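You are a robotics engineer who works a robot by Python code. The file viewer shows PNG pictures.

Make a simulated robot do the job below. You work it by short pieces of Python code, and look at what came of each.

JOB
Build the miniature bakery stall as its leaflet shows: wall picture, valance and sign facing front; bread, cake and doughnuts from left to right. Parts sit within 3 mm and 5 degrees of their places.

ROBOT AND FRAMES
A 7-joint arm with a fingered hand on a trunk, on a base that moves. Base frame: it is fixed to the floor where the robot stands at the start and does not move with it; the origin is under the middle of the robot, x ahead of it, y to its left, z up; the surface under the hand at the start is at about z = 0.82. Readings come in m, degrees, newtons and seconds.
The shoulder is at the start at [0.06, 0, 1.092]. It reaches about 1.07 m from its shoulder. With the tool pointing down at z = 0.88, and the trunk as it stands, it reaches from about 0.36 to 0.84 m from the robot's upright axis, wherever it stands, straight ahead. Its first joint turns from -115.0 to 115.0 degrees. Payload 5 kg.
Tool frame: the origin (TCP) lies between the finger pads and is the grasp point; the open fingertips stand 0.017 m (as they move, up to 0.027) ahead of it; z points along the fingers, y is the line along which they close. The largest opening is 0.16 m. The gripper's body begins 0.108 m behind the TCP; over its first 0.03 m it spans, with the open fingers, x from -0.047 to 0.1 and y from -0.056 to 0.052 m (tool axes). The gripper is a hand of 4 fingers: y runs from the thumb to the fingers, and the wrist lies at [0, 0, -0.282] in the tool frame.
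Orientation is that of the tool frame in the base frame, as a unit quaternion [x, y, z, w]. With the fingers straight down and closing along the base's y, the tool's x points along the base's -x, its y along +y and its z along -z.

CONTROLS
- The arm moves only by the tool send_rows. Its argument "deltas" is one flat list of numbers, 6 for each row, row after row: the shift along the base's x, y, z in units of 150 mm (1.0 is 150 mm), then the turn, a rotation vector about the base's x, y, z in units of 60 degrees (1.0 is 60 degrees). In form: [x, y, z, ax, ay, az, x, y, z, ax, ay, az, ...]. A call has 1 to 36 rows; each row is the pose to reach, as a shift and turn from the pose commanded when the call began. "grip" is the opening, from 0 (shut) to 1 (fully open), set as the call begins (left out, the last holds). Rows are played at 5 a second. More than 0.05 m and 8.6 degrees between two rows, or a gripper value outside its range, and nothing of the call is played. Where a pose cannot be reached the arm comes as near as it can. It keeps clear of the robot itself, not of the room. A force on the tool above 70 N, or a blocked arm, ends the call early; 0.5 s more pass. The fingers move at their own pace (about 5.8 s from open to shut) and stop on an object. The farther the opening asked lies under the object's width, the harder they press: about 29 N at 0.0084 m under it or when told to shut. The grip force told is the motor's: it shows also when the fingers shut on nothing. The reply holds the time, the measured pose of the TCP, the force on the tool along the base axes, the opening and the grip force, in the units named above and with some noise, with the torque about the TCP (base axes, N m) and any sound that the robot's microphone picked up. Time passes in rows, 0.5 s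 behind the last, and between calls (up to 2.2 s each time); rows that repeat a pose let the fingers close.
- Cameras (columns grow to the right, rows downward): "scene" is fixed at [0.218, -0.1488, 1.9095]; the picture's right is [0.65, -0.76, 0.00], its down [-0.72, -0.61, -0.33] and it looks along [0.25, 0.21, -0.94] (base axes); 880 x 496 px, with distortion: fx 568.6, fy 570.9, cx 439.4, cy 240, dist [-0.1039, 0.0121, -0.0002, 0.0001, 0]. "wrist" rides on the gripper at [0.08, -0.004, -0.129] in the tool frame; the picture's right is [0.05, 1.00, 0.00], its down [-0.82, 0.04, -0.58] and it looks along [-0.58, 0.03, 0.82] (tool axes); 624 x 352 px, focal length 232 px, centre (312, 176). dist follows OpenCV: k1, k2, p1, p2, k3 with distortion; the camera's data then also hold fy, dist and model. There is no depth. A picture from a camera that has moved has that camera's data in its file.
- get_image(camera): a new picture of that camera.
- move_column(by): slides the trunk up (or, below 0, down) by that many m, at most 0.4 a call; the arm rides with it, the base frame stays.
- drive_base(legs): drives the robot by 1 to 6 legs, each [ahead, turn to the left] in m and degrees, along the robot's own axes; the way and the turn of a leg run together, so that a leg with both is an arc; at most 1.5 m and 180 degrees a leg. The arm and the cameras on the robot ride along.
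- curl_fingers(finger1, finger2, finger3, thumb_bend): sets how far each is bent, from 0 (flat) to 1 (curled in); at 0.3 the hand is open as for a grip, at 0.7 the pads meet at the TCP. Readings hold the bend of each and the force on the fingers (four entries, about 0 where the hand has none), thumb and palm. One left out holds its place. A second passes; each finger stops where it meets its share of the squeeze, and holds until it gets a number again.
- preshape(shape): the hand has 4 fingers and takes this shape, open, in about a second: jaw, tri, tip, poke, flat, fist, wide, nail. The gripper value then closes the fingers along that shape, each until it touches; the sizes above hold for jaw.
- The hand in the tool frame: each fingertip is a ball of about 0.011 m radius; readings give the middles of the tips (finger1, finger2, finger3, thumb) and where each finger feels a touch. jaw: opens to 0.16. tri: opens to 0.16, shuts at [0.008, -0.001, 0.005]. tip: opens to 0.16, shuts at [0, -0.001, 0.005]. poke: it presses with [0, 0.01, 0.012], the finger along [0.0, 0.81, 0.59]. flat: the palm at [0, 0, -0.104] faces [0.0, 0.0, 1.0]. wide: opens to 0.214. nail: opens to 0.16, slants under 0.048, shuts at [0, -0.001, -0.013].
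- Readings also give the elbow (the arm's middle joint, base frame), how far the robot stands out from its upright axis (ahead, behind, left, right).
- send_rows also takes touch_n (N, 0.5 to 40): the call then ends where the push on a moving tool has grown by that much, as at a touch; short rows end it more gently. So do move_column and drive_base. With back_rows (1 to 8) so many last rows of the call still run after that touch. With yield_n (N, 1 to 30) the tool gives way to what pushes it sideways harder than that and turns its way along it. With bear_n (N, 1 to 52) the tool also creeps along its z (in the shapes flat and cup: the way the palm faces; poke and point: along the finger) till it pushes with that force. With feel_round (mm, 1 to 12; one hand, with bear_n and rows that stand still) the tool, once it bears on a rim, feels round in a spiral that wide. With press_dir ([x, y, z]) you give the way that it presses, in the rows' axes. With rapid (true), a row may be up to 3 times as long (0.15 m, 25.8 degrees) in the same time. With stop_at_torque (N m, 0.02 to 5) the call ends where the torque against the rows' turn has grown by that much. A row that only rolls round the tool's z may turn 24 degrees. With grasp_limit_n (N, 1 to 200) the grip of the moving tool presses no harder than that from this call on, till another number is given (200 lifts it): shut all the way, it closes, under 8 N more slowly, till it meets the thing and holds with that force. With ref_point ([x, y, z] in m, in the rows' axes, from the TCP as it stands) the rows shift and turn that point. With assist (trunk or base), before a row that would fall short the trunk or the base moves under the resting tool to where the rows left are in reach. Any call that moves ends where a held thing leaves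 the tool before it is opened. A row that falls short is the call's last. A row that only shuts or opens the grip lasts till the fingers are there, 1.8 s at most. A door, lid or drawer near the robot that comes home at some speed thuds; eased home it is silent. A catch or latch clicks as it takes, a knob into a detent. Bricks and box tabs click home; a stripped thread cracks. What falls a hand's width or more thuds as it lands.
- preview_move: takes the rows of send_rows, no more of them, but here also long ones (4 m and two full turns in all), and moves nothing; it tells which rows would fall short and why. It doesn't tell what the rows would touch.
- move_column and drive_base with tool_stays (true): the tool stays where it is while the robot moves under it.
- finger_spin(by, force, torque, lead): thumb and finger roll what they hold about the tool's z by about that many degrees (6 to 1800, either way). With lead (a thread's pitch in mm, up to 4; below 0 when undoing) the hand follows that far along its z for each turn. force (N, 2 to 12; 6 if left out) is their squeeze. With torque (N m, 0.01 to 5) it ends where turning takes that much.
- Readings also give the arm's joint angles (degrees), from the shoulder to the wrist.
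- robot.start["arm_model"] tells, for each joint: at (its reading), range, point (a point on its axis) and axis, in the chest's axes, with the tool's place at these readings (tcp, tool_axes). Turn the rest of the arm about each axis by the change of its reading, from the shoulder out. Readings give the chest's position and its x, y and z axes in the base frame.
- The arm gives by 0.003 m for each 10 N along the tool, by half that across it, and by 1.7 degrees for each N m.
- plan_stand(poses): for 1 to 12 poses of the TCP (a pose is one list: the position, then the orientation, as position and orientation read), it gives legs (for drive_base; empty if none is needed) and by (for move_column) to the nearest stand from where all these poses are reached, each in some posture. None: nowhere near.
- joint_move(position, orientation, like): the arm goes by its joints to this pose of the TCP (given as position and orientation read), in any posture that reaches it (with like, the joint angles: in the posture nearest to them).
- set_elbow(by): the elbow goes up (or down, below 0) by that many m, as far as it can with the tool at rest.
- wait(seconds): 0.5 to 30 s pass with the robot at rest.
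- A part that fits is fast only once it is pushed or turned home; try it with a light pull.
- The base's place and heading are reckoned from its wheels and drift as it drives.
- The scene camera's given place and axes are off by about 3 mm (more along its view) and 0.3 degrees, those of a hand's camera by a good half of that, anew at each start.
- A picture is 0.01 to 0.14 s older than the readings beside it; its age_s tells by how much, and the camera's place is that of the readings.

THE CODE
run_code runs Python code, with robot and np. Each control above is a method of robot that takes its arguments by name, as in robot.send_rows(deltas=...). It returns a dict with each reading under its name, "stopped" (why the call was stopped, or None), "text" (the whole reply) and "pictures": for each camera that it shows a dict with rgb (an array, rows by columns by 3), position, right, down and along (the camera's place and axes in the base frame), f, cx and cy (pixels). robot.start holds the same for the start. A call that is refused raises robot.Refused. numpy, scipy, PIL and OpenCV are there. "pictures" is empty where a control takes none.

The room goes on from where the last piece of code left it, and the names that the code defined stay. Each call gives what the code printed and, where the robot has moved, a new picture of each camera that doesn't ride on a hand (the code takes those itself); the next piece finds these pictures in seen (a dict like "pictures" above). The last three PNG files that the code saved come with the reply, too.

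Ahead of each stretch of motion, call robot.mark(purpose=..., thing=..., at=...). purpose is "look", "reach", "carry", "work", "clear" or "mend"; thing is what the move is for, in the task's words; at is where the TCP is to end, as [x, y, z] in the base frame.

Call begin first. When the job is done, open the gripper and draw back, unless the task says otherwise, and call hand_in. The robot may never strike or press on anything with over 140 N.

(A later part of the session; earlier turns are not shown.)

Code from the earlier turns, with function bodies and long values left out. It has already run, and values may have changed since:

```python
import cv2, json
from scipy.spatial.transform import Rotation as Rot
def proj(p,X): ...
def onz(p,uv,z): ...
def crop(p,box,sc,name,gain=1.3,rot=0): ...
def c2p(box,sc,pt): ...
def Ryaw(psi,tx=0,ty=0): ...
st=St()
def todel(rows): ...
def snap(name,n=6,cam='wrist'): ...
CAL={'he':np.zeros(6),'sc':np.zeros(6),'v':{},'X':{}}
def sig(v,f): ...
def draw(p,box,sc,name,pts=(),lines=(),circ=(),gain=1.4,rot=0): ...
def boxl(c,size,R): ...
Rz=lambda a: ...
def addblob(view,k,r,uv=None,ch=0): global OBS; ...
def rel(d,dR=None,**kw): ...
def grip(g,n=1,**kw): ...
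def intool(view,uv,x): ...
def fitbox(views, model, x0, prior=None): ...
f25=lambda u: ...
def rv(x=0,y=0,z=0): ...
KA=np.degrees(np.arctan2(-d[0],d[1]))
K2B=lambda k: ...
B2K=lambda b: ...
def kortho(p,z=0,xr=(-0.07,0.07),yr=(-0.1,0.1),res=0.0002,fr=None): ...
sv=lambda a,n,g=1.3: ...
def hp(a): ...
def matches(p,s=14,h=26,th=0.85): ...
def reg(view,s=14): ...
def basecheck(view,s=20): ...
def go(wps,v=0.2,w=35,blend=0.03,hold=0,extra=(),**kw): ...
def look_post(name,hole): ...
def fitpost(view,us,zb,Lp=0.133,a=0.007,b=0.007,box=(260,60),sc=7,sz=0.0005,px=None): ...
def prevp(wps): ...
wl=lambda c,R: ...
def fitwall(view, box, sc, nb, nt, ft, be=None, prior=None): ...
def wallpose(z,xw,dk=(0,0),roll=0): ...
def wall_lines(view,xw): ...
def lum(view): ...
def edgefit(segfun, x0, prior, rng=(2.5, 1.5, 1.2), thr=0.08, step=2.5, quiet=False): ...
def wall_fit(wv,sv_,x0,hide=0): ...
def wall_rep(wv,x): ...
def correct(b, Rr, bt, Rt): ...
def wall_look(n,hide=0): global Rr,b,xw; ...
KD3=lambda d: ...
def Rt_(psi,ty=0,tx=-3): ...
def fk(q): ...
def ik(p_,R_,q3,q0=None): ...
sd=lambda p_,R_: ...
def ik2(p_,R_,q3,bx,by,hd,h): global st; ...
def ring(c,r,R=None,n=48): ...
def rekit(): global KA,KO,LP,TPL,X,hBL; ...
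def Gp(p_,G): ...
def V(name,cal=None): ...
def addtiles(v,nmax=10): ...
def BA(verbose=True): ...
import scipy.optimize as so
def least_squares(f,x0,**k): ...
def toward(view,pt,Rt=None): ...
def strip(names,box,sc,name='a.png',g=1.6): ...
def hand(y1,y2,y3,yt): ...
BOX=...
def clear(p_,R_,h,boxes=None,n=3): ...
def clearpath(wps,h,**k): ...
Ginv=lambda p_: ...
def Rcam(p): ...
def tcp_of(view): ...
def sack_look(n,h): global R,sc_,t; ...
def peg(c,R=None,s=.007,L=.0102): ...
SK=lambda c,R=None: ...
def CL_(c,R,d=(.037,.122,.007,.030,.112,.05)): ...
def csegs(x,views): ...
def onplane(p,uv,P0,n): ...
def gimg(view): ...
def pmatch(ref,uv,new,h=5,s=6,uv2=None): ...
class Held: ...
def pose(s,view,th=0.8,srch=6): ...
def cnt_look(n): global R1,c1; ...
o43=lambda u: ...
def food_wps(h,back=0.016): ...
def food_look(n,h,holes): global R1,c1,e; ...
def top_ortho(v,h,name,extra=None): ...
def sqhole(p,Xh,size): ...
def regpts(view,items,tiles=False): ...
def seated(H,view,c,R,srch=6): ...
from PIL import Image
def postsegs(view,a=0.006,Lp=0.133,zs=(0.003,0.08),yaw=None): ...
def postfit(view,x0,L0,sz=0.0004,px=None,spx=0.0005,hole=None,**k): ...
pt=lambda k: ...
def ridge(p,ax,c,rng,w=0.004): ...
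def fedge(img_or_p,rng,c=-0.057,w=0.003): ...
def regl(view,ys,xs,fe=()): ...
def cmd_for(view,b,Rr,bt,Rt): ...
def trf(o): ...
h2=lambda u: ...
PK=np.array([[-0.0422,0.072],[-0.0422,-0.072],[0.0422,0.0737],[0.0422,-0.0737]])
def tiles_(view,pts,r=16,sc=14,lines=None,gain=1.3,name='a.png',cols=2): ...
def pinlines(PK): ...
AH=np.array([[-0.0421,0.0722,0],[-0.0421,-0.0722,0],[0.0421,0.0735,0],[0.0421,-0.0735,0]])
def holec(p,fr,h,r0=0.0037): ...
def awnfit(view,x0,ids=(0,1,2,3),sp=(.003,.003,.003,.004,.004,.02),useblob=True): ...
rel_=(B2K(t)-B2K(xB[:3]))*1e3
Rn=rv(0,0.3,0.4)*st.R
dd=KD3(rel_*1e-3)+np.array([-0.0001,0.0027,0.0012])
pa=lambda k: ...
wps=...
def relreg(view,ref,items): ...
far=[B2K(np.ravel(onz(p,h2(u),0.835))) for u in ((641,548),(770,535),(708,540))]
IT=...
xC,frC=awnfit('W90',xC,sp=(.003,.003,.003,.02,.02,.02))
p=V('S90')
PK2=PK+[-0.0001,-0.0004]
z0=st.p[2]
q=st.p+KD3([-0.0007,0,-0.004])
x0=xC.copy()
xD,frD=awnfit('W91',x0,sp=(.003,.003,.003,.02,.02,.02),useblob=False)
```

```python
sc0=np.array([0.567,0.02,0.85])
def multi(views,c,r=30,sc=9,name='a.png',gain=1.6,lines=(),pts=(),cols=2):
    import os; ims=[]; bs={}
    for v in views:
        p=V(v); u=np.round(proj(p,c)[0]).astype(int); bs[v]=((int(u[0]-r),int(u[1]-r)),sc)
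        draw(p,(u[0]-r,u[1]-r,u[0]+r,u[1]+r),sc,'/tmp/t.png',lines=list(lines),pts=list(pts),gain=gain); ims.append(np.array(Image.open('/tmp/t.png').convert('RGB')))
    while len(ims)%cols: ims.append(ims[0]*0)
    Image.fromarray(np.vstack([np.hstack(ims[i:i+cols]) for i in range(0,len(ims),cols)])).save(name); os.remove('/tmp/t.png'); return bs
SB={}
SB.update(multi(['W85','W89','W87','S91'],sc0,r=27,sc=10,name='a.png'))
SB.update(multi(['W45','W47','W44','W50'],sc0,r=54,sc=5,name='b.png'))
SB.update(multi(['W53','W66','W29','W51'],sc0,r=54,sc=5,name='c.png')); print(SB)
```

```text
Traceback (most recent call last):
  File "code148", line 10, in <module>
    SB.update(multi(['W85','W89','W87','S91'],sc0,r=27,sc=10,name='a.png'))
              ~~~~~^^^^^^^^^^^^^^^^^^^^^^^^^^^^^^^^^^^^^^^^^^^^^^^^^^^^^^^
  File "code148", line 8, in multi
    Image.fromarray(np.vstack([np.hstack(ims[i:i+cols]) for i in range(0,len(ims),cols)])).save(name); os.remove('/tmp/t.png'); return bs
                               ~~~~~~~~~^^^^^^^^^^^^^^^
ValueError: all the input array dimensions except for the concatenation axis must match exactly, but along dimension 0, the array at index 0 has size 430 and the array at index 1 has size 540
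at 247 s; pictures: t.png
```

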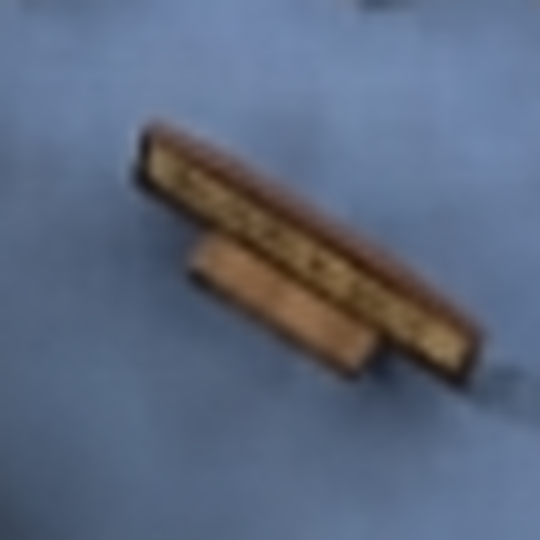

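```python
def multi(views,c,r=30,sc=9,name='a.png',gain=1.6,lines=(),pts=(),cols=2):
    import os; ims=[]; bs={}
    for v in views:
        p=V(v); H_,W_=p['rgb'].shape[:2]; u=np.clip(np.round(proj(p,c)[0]).astype(int),r,[W_-r,H_-r]); bs[v]=((int(u[0]-r),int(u[1]-r)),sc)
        draw(p,(u[0]-r,u[1]-r,u[0]+r,u[1]+r),sc,'/tmp/t.png',lines=list(lines),pts=list(pts),gain=gain); ims.append(np.array(Image.open('/tmp/t.png').convert('RGB')))
    while len(ims)%cols: ims.append(ims[0]*0)
    Image.fromarray(np.vstack([np.hstack(ims[i:i+cols]) for i in range(0,len(ims),cols)])).save(name); os.remove('/tmp/t.png'); return bs
SB.update(multi(['W85','W89','W86','S85'],sc0,r=27,sc=10,name='a.png'))
SB.update(multi(['W45','W47','W44','W50'],sc0,r=54,sc=5,name='b.png'))
SB.update(multi(['W53','W66','W29','W51'],sc0,r=54,sc=5,name='c.png')); print(SB)
```

```text
{'W85': ((349, 195), 10), 'W89': ((256, 276), 10), 'W86': ((254, 293), 10), 'S85': ((459, 214), 10), 'W45': ((254, 159), 5), 'W47': ((253, 129), 5), 'W44': ((256, 140), 5), 'W50': ((91, 165), 5), 'W53': ((126, 186), 5), 'W66': ((87, 166), 5), 'W29': ((203, 188), 5), 'W51': ((137, 157), 5)}
at 247 s; pictures: a.png, b.png, c.png
```

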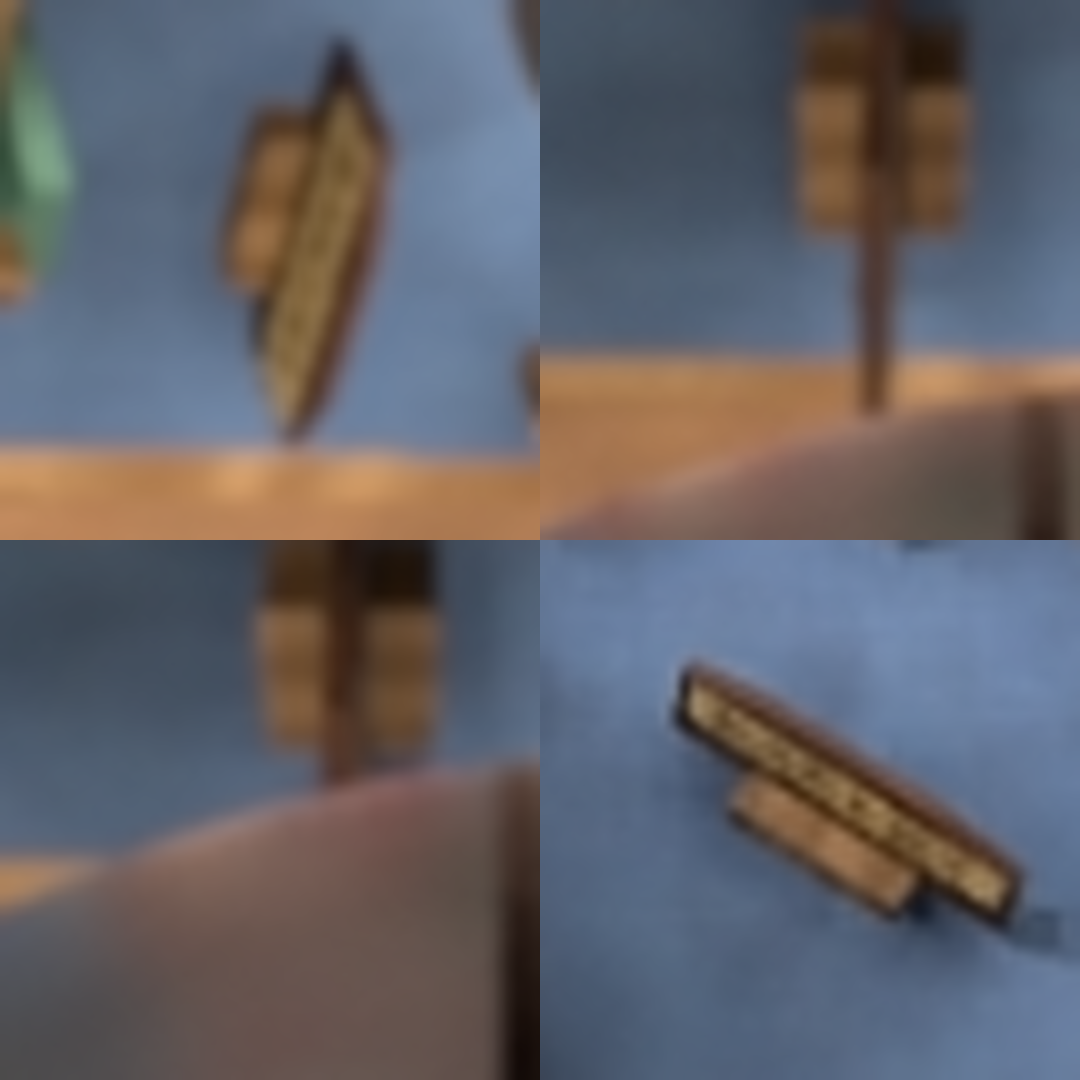

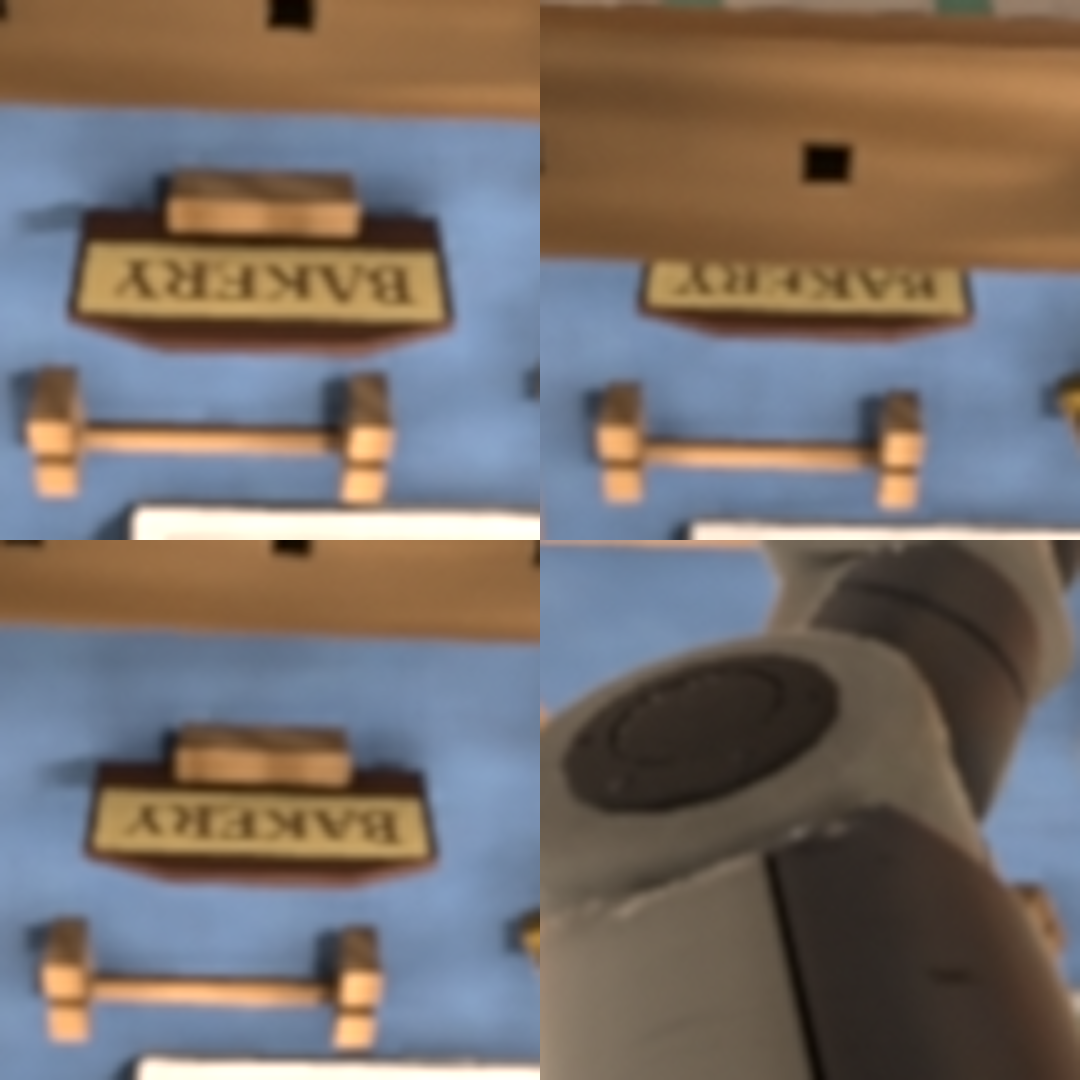

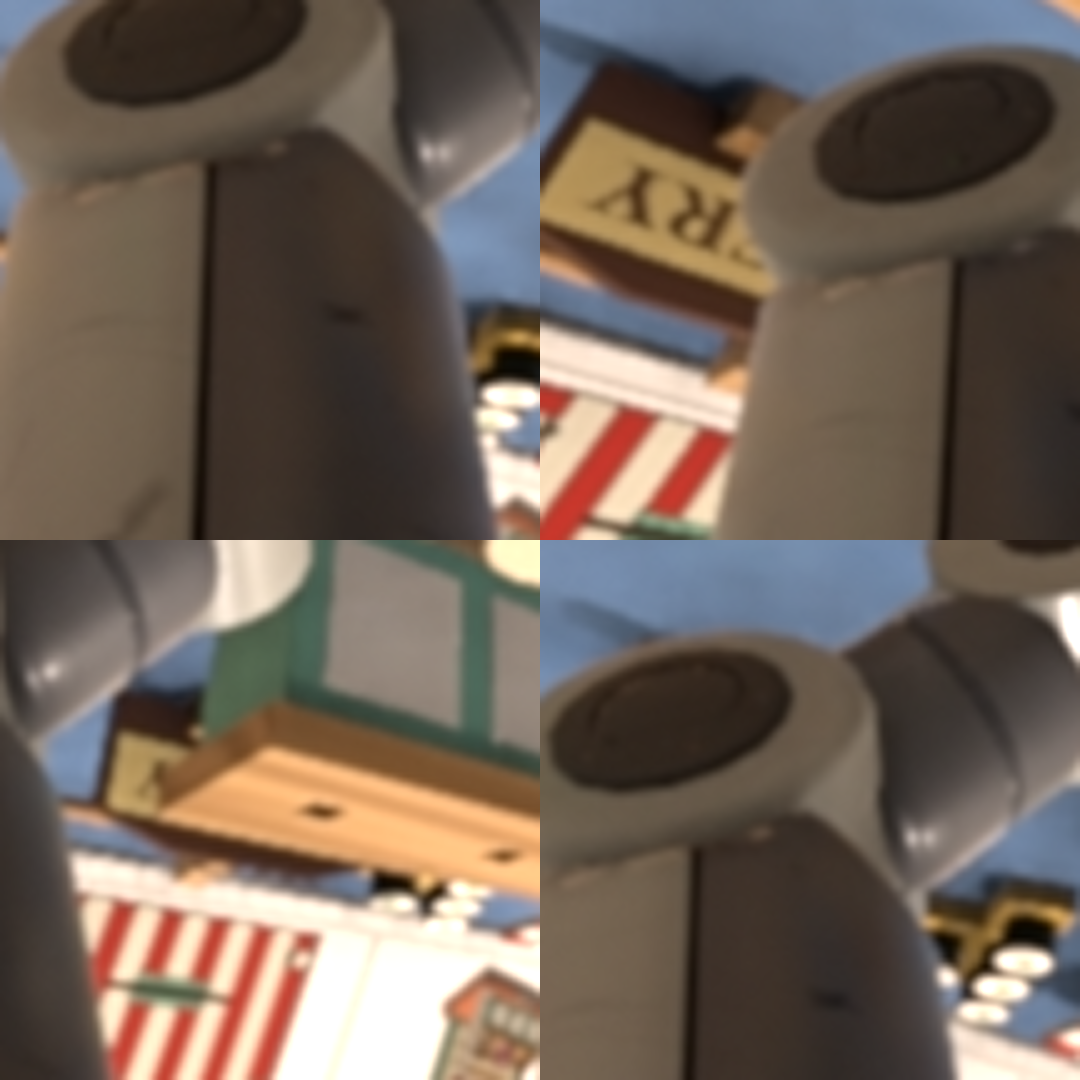

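```python
def o_(v,u): return c2p(*SB[v],(u[0]%540,u[1]%540))
SG={}
for k,o in {'bR':{'W45':(85,212),'W44':(97,767),'W66':(603,68),'S85':(1003,927),'W85':(251,352)},
 'bL':{'W45':(436,220),'W44':(422,773),'S85':(672,720),'W85':(335,37)},
 'yTR':{'W45':(75,314),'W44':(88,849),'W85':(290,430)},'yTL':{'W45':(447,322),'W44':(432,855),'S85':(697,680)},
 'yBR':{'W45':(89,241),'W44':(100,788),'W66':(588,118),'S85':(997,912)},'yBL':{'W45':(435,250),'W44':(421,795),'S85':(686,714),'W85':(343,85)},
 'stFR':{'W45':(166,199),'W44':(173,746),'S85':(892,913),'W85':(225,293)},'stFL':{'W45':(359,204),'W44':(352,750),'S85':(728,802),'W85':(258,132)}}.items():
    print(k,end=' '); SG[k]=trf({v:o_(v,u) for v,u in o.items()})
p=V('W45'); 
for u in ((165,346),(362,350)): print(B2K(np.ravel(onplane(p,o_('W45',u),SG['bR'],KD3([1,0,0])))))
crop(V('W89'),(490,0,624,110),8,'a.png',1.2); crop(V('W91'),(265,150,320,230),13,'b.png',1.9); crop(V('W85'),(520,0,624,90),10,'c.png',1.1)
```

```text
bR [ 0.5793 -0.02    0.8262] [ 141.5 -255.6  -18.2] [-0.3  0.1  0.5 -0.7 -0.8  0.7 -0.3  0.4 -0.2 -1.8]
bL [0.5725 0.0584 0.8247] [ 142.9 -176.8  -19.8] [ 0.   0.1  0.3 -0.2  0.5  0.2  0.1  0.1]
yTR [ 0.5813 -0.0189  0.8526] [ 143.7 -254.7    8.1] [-0.5 -0.2  0.7 -0.   0.3  0.3]
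yTL [0.5721 0.0569 0.8537] [ 142.4 -178.3    9.3] [-0.3 -0.2 -0.1  0.3 -0.7 -0.2]
yBR [ 0.5787 -0.018   0.835 ] [ 141.1 -253.5   -9.5] [-0.2 -0.   0.8 -0.1 -0.3 -0.1 -0.2  0.1]
yBL [0.5713 0.0564 0.835 ] [ 141.5 -178.7   -9.5] [-0.2 -0.   0.1  0.3 -0.2  0.1 -0.2 -0.3]
stFR [ 0.5667 -0.0027  0.832 ] [ 130.7 -237.   -12.4] [-0.2 -0.1  0.4  0.3  0.5  0.2 -0.4 -0.2]
stFL [0.563  0.0385 0.831 ] [ 131.4 -195.7  -13.5] [-0.  -0.4  0.1  0.3 -0.2  0.3  0.5  0.3]
[ 0.1415 -0.2352  0.0177]
[ 0.1415 -0.1961  0.0178]
at 247 s; pictures: a.png, b.png, c.png
```

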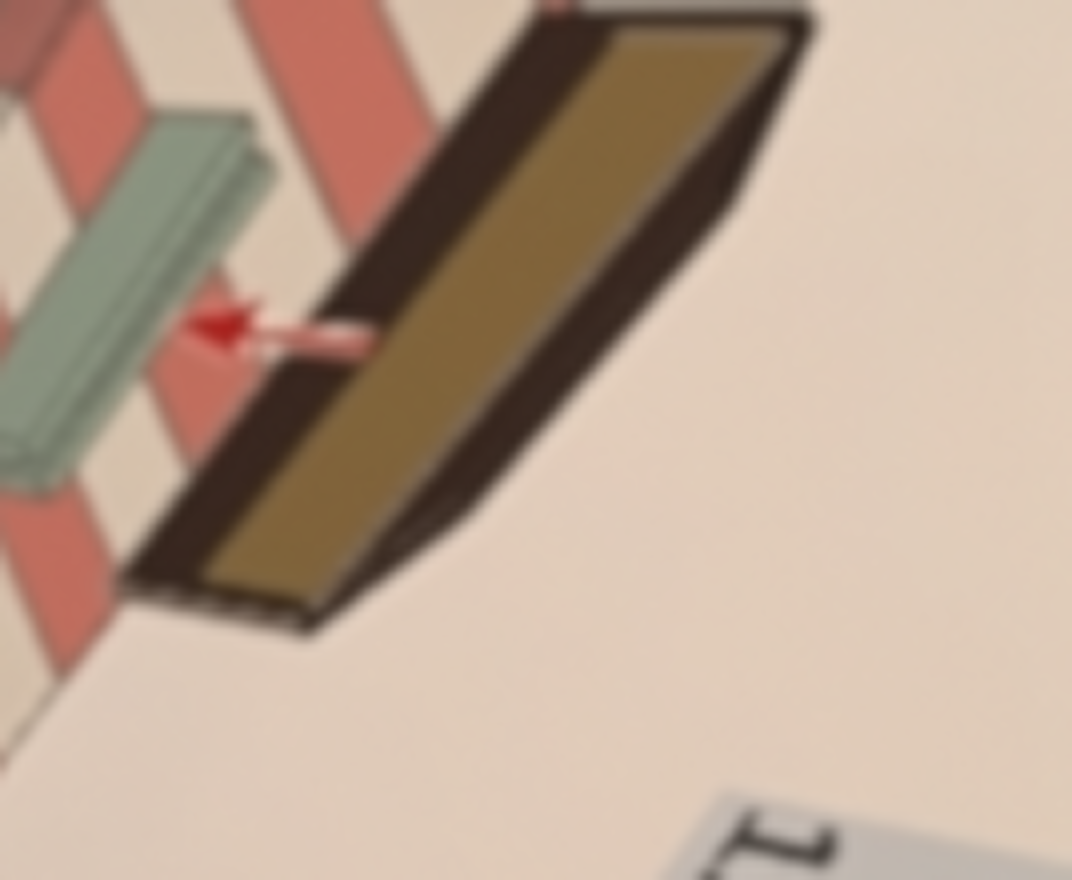

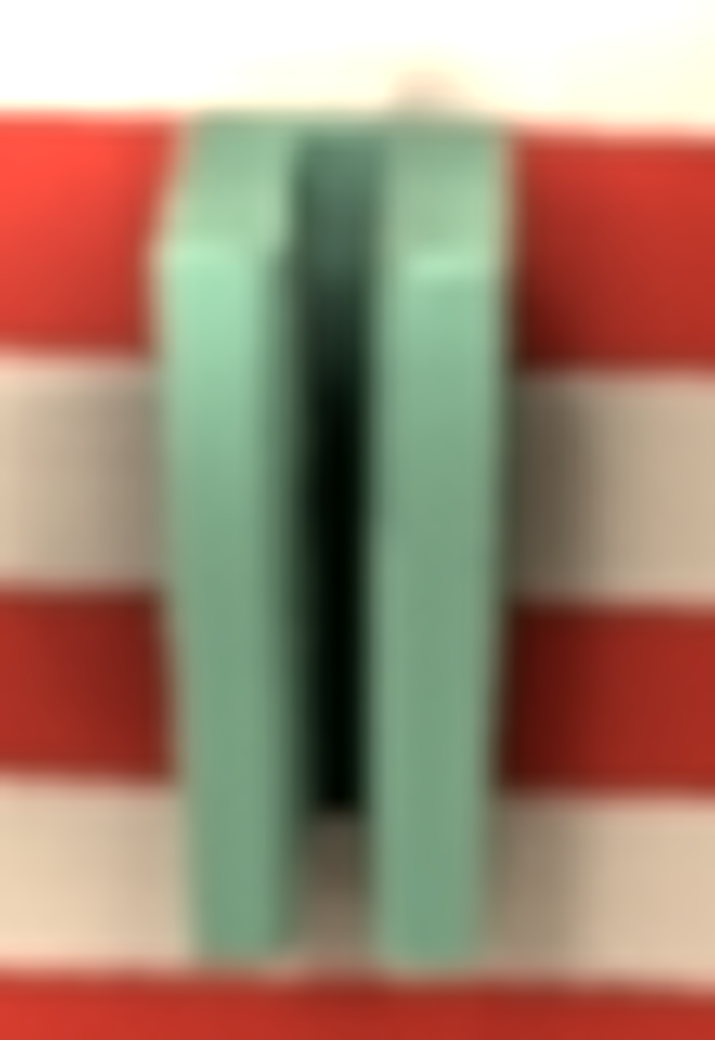

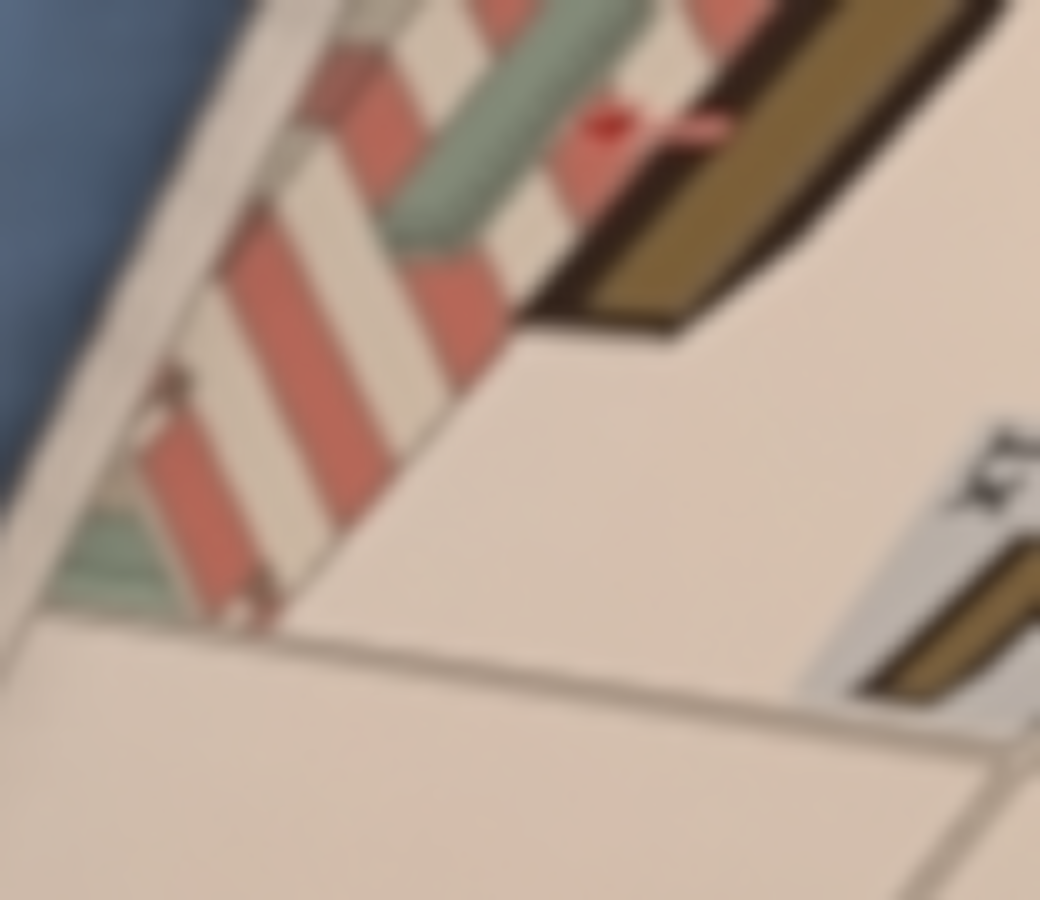

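```python
robot.mark(purpose='clear',thing='awning',at=(st.p+[0,0,0.045]).tolist())
r=grip(0.13,1)
BOX['awning']=((-0.0013,0,0.136),(0.116,0.174,0.013)); BOX['holder']=((-0.012,0,0.146),(0.018,0.047,0.013))
print(B2K(np.ravel(onz(V('S91'),(440,226),0.85))),B2K(np.ravel(onz(V('S91'),(495,207),0.845))))
BOX['ycake']=((0.118,-0.112,0.005),(0.05,0.05,0.06)); BOX['wrack']=((0.218,-0.218,-0.01),(0.032,0.1,0.025)); BOX['sstand']=((0.1435,-0.2163,-0.0175),(0.025,0.042,0.009))
Rs=Ryaw(KA-90.6,-5.3)
pg=K2B([0.1435,-0.2162,0.008])-Rs.apply([0,-0.001,0.005]); off=np.array([0,0.002,0.001])
wps=[(st.p+[0,0,0.042],st.R),(K2B([0.02,-0.005,0.195]),st.R),(K2B([0.115,-0.16,0.175]),Rs),(pg+off+[0,0,0.075],Rs),(pg+off+[0,0,0.028],Rs)]
print(clearpath(wps[:4],hand(.076,.076,.076,-.077))); print(clear(pg,Rs,hand(.028,.028,.028,-.03),n=5)); print(clear(pg+[0,0,0.028],Rs,hand(.06,.06,.06,-.06),n=5))
print(robot.preview_move(deltas=todel(wps+[(pg,Rs)]))['text'][:100])
```

```text
t 248.1 stop None pos [0.4101 0.2451 0.988 ] ang [-83.92  -0.71  -0.28] F [-0.4, 0.0, 0.2] T [0.01, -0.04, 0.01] w 0.1276 ff 0.1
   q [1.2, 22.5, 35.9, 98.7, -35.9, 74.2, 12.7] elbow [0.1157, 0.0194, 1.4115] fingerF [0.0, 0.1, 0.0, 0.0, 0.0, 0.0]
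   fingertips [[0.03, 0.0751, 0.0056], [0.0005, 0.0749, 0.006], [-0.0304, 0.0748, 0.0056], [-0.0003, -0.0777, 0.0046]]
[ 0.1082 -0.1203  0.0055] [ 0.2073 -0.1892  0.0005]
[(4.1, ('awning', 'th')), (19.1, ('pBL', 'f1')), (26.4, ('holder', 'th')), (28.3, ('wall', 'f3'))]
[(13.4, 'sstand', 'th'), (14.4, 'wrack', 'f1'), (16.3, 'table', 'th'), (42.9, 'stand', 'th'), (47.3, 'ycake', 'f1')]
[(21.1, 'wrack', 'f1'), (38.2, 'stand', 'th'), (41.5, 'table', 'th'), (52.3, 'sstand', 'th'), (65.2, 'ycake', 'th')]
every row is in reach
fingertips at the last pose, as now bent (base frame): [[0.65, 0.055, 0.857],
at 248 s; pictures: scene
```

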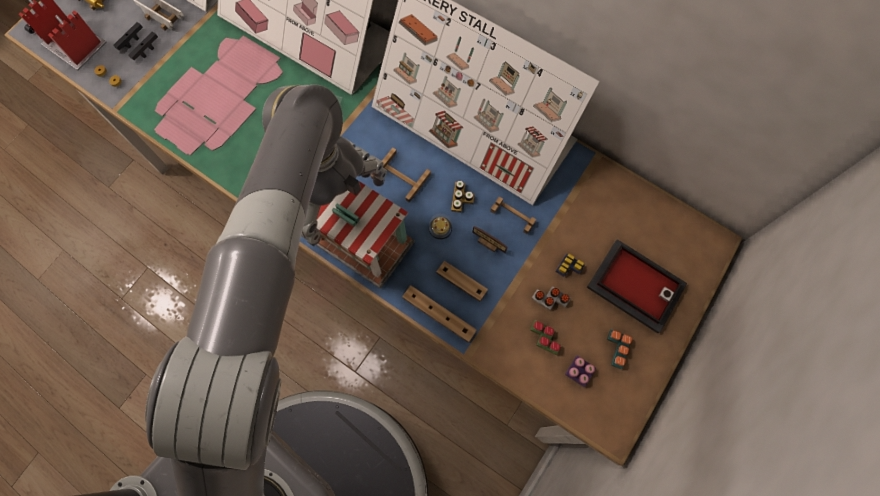

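```python
snap('W92',14); relreg('W92','W85',IT); xE,frE=awnfit('W92',xD,sp=(.003,.003,.003,.02,.02,.02),useblob=False)
r=go([(st.p+[0,0,0.045],st.R)],v=0.08)
snap('W93',12)
robot.mark(purpose='reach',thing='sign',at=pg.tolist())
r=go(wps[1:],v=[0.12,0.17,0.15,0.08],blend=0.025,grip=0.034/0.16,extra=['fingertips'])
snap('W94',14); snap('S94',10,cam='scene')
SP=np.array([[0,-.0393,0],[0,.0393,0],[0,.0393,.0288],[0,.0197,.0358],[0,-.0197,.0358],[0,-.0393,.0288],[0,-.0393,0]])
def signl(x,th=0.0035):
    R=Rot.from_rotvec(x[3:6])*Rz(KA); return [x[:3]+R.apply(SP+[s*th/2,0,0]) for s in (-1,1)]
xs0=np.r_[K2B([0.1435,-0.2162,-0.0193]),0,0,-0.01]
draw(V('W94'),(250,50,370,220),7,'a.png',lines=signl(xs0),gain=1.7)
crop(V('S94'),(295,160,425,295),8,'b.png',1.4)
```

```text
relreg [(0.1, -0.4, 0.97), (0.2, -0.3, 0.96), (0.0, 0.0, 0.94), (-0.1, -0.1, 0.98), (0.1, -1.2, 0.96), (0.7, -0.8, 0.93), (0.7, -0.6, 0.92)] corr [-0.1 -0.2  0.2  0.4 -0.2  0.6] res [-0.1 -0.2 -0.1 -0.1  0.   0.2  0.1  0.1  0.1 -0.  -0.   0.  -0.1  0.1]
awning kit mm [ -0.1  -0.5 139.9] rot [-0.05  0.03  0.  ] res [-0.1 -0.2  0.1  0.1 -0.1  0.2  0.1 -0.1] r [3.78 3.61 3.76 3.59]
t 249.6 stop None pos [0.4104 0.2453 1.031 ] ang [-83.92  -0.71  -0.28] F [0.3, 0.3, 0.5] T [0.0, -0.01, 0.01] w 0.1286 ff 0.1
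   q [1.4, 19.8, 36.1, 95.0, -36.2, 81.3, 8.4] elbow [0.0993, 0.0199, 1.418] fingerF [0.1, 0.0, 0.0, 0.0, 0.0, 0.0]
t 253.0 stop None pos [0.5774 0.0203 0.8846] ang [-84.72  -5.11  -0.15] F [0.0, 0.5, -0.2] T [0.0, -0.02, 0.02] w 0.0338 ff 0.1
   q [16.3, 39.9, 26.2, 86.0, -37.4, 62.8, -6.9] elbow [0.2058, -0.0588, 1.3371] fingerF [0.0, 0.0, 0.0, 0.1, 0.0, 0.0]
   fingertips [[0.0297, 0.0269, 0.0056], [0.0003, 0.0272, 0.0061], [-0.0299, 0.0275, 0.0057], [-0.001, -0.0295, 0.0038]]
at 253 s; pictures: scene, a.png, b.png
```

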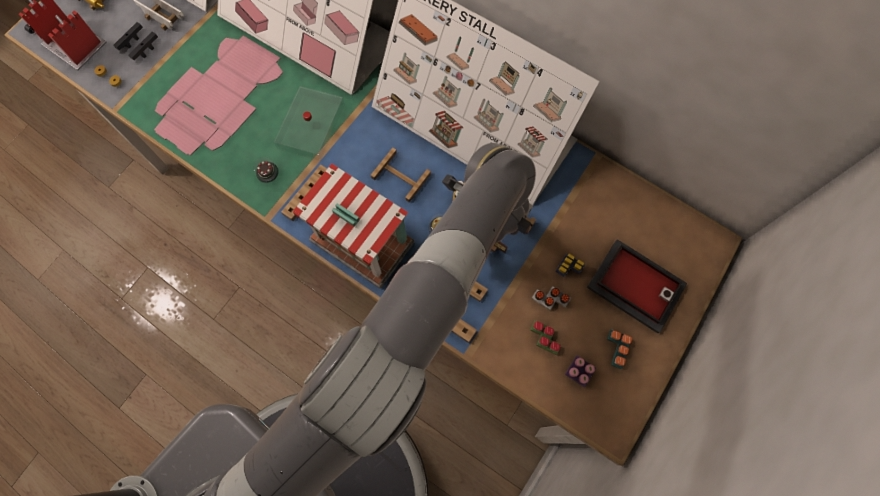

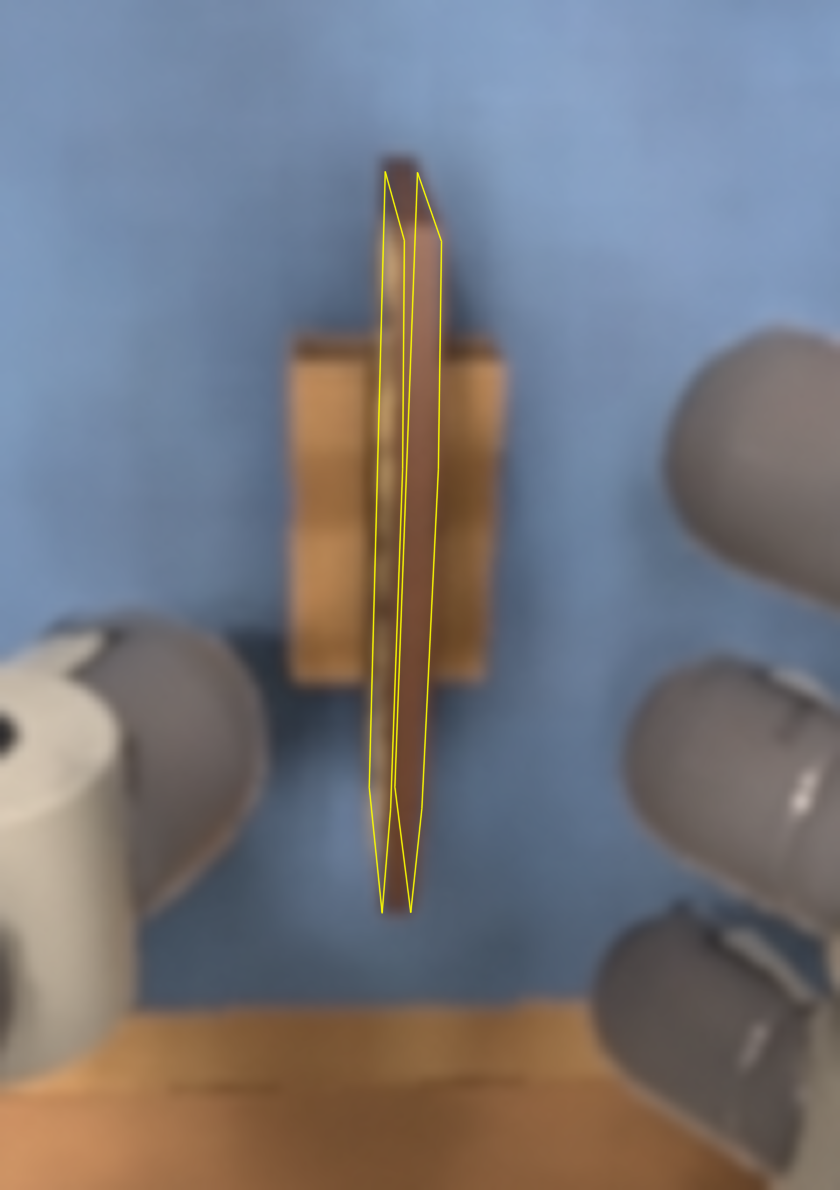

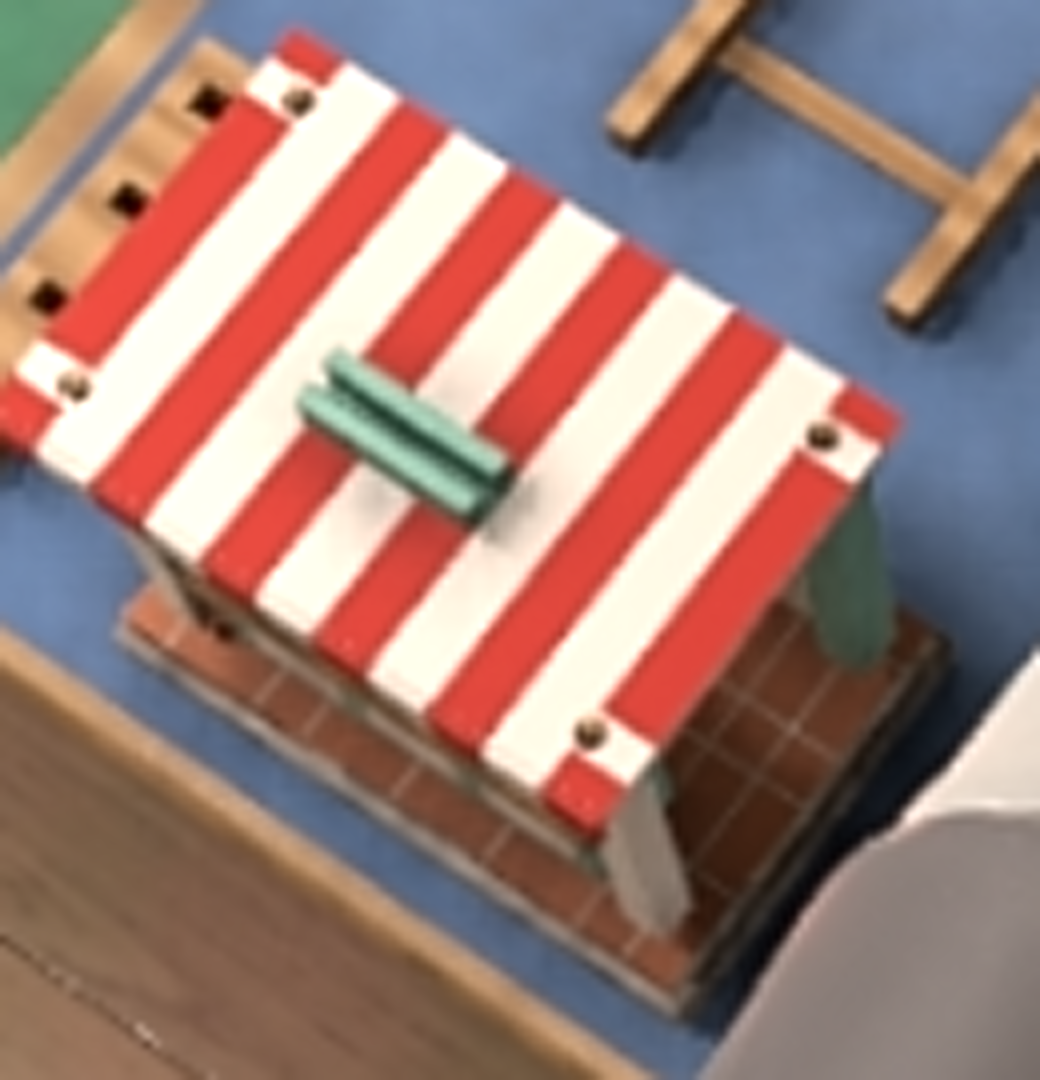

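```python
SM=np.array([[0,.0393,0],[0,.0393,.0288],[0,-.0393,.0288]])
def signfit(view,us,x0,sp=(.003,.003,.0007,.003,.05,.05),box=(250,50),sc=7):
    p=V(view); uv=np.array([c2p(box,sc,u) for u in us])
    s=so.least_squares(lambda x:np.r_[((proj(p,x[:3]+(Rot.from_rotvec(x[3:])*Rz(KA)).apply(SM))-uv)/.25).ravel(),(x-x0)/np.array(sp)],x0,x_scale=1e-3); x=s.x
    print('sign kit',np.round(B2K(x[:3])*1e3,1),'rot',np.round(np.degrees(x[3:]),2),'res',np.round(s.fun[:6]*.25,1)); return x
xs=signfit('W94',[(399,157),(424,226),(396,915)],xs0)
pg=xs[:3]+Rot.from_rotvec(xs[3:]).apply([0,0,0.0273])-Rs.apply([0,-0.001,0.005])
q,_=toward('W94',pg); print(q-st.p)
r=go([(q,st.R)],v=0.035,touch_n=3)
snap('W95',14)
draw(V('W95'),(250,50,370,220),7,'a.png',lines=signl(xs),gain=1.7); print(tcp_of('W95')[0]-pg)
```

```text
sign kit [ 143.1 -214.5  -17.2] rot [-0.08  0.52 -0.63] res [ 0.   0.2 -0.   0.1 -0.  -0.5]
[-0.0007  0.0024 -0.025 ]
t 254.7 stop None pos [0.5778 0.0233 0.8605] ang [-84.72  -5.11  -0.15] F [0.2, 0.7, -0.2] T [0.02, 0.03, -0.01] w 0.0338 ff 0.1
   q [15.7, 41.6, 25.5, 87.1, -37.3, 59.5, -4.9] elbow [0.2153, -0.0593, 1.3293] fingerF [0.0, 0.0, 0.0, 0.0, 0.0, 0.0]
[ 0.0003 -0.0008 -0.0001]
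at 255 s; pictures: scene, a.png
```

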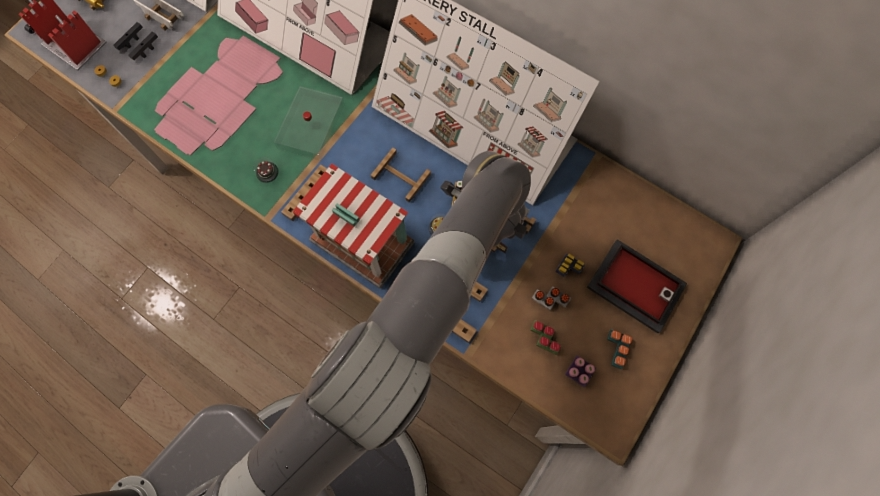

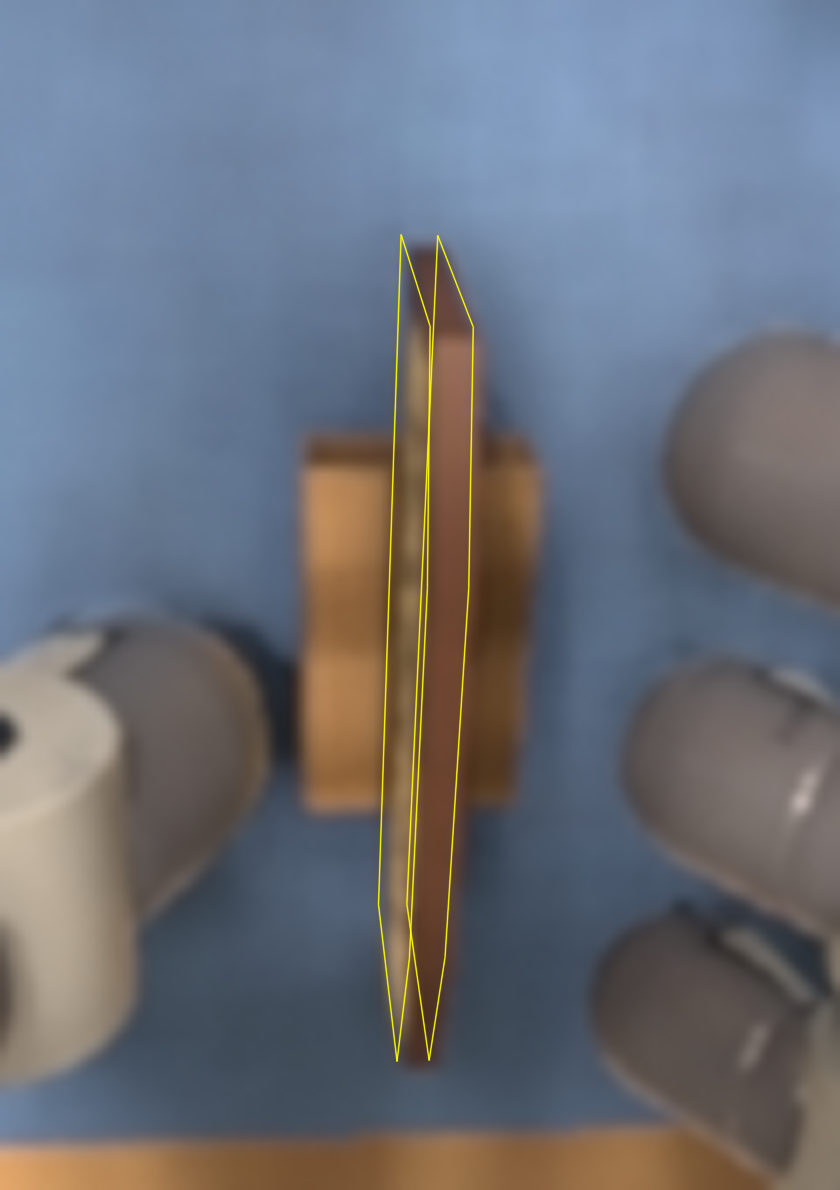

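```python
xs5=signfit('W95',[(427,246),(460,335),(420,1066)],xs); t,R=tcp_of('W95'); print('sign bottom in tool',R.inv().apply(xs5[:3]-t))
r=grip(0,1,grasp_limit_n=15); print([l for l in r['text'].split('\n') if l.startswith('touch')])
snap('W96',14)
draw(V('W96'),(250,50,370,220),7,'a.png',lines=signl(xs5),gain=1.7)
```

```text
sign kit [ 144.  -215.4  -17.3] rot [-0.18  0.37 -0.58] res [ 0.  -0.2 -0.   0.2 -0.  -0. ]
sign bottom in tool [-0.0001 -0.0031  0.0322]
t 257.2 stop None pos [0.5777 0.0233 0.8603] ang [-84.56  -5.11   0.  ] F [-0.5, -0.9, 0.3] T [-0.03, 0.01, 0.03] w 0.001 ff 15.2
   q [15.7, 41.6, 25.5, 87.1, -37.4, 59.5, -5.0] elbow [0.2121, -0.061, 1.3303] fingerF [3.7, 3.9, 5.7, 0.0, 13.5, 0.0]
   fingertips [[0.0294, 0.0106, 0.0052], [0.0002, 0.0115, 0.0059], [-0.03, 0.0094, 0.0064], [-0.0004, -0.012, 0.0041]]
['touch: [[0.0305, 0.0027, 0.0052], [-0.0001, 0.0021, 0.0056], [-0.0302, 0.0023, 0.0048], [0.0005, -0.0025, 0.005]]']
at 257 s; pictures: scene, a.png
```

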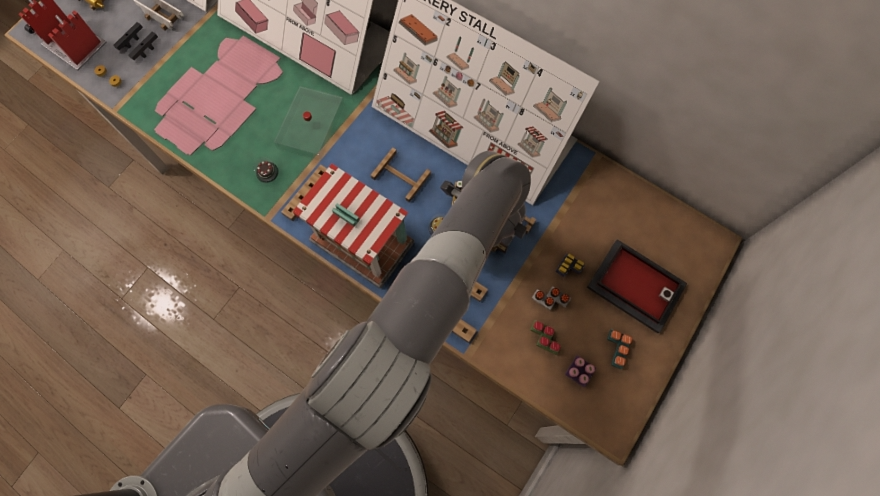

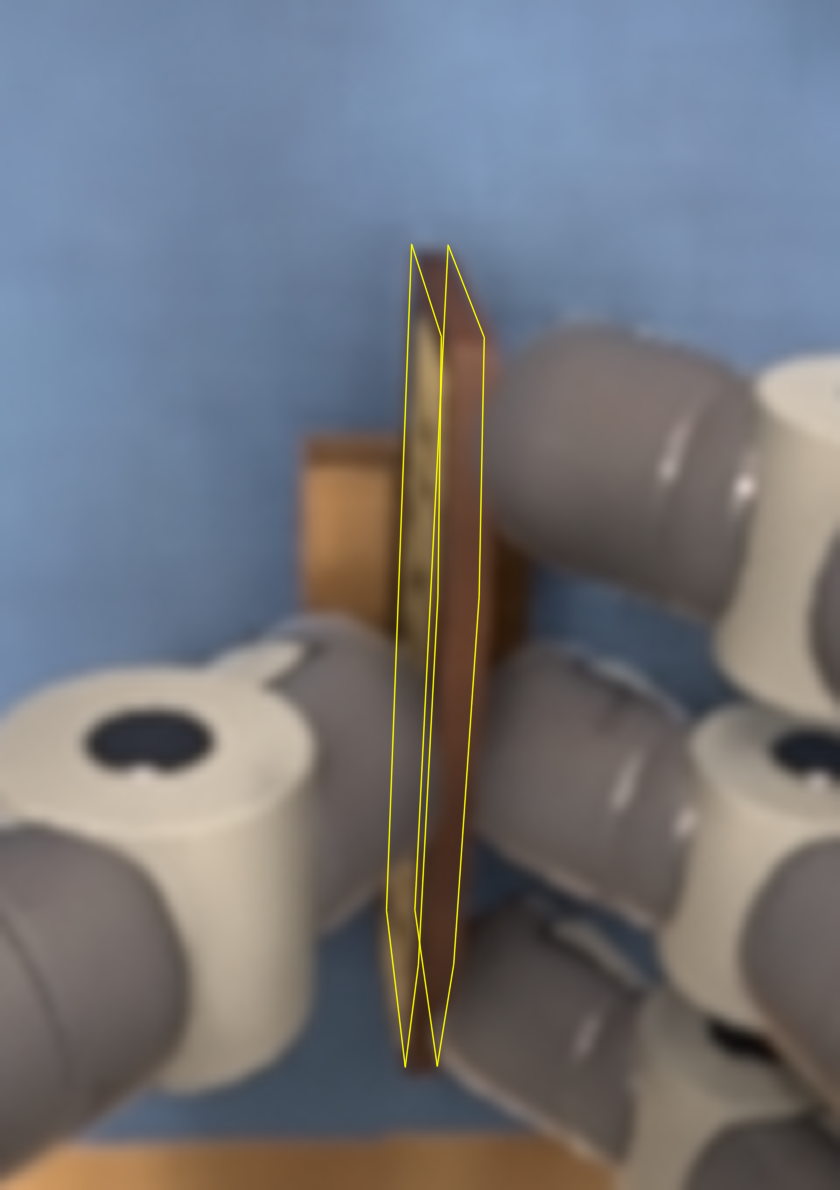

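```python
t,R=tcp_of('W95'); dd=(t-xs5[:3])+np.array([0,0.0027,0.001]); Rn=Rz(0.9)*st.R
SL=np.array([-0.0122,-0.0005,0.141]); ps=lambda k:K2B(k)+dd
wps=[(st.p+[0,0,0.012],st.R),(st.p+[0,0,0.07],st.R),(ps([0.095,-0.15,0.17]),Rn),(ps([0.0,-0.015,0.18]),Rn),(ps(SL+[0,0,0.029]),Rn),(ps(SL+[0,0,0.017]),Rn)]
print(clearpath(wps,hand(.011,.011,.011,-.012)))
robot.mark(purpose='carry',thing='sign',at=ps(SL).tolist())
r=go(wps,v=[0.02,0.1,0.15,0.15,0.06,0.03],blend=0.018,extra=['touch'])
snap('W97',16); snap('S97',10,cam='scene')
crop(V('W97'),(250,50,370,220),7,'a.png',1.5); crop(V('W97'),(0,0,624,352),2,'b.png',1.2); crop(V('S97'),(300,170,420,280),9,'c.png',1.6)
```

```text
[(16.2, ('sstand', 'th')), (21.9, ('holder', 'th')), (25.2, ('table', 'th')), (28.9, ('wrack', 'f1'))]
t 261.8 stop None pos [0.3995 0.2189 1.0331] ang [-83.75  -5.11  -0.04] F [-0.7, -0.5, 0.1] T [0.01, 0.03, -0.01] w 0.0009 ff 15.0
   q [4.5, 13.1, 35.3, 102.6, -31.2, 73.4, 7.7] elbow [0.0523, 0.014, 1.4312] fingerF [4.5, 3.6, 4.8, 0.0, 13.1, 0.1]
   touch [[0.0313, 0.0033, 0.0042], [0.0005, 0.0022, 0.0057], [-0.0302, 0.0022, 0.0048], [-0.0001, -0.0026, 0.0049]]
at 262 s; pictures: scene, a.png, b.png, c.png
```

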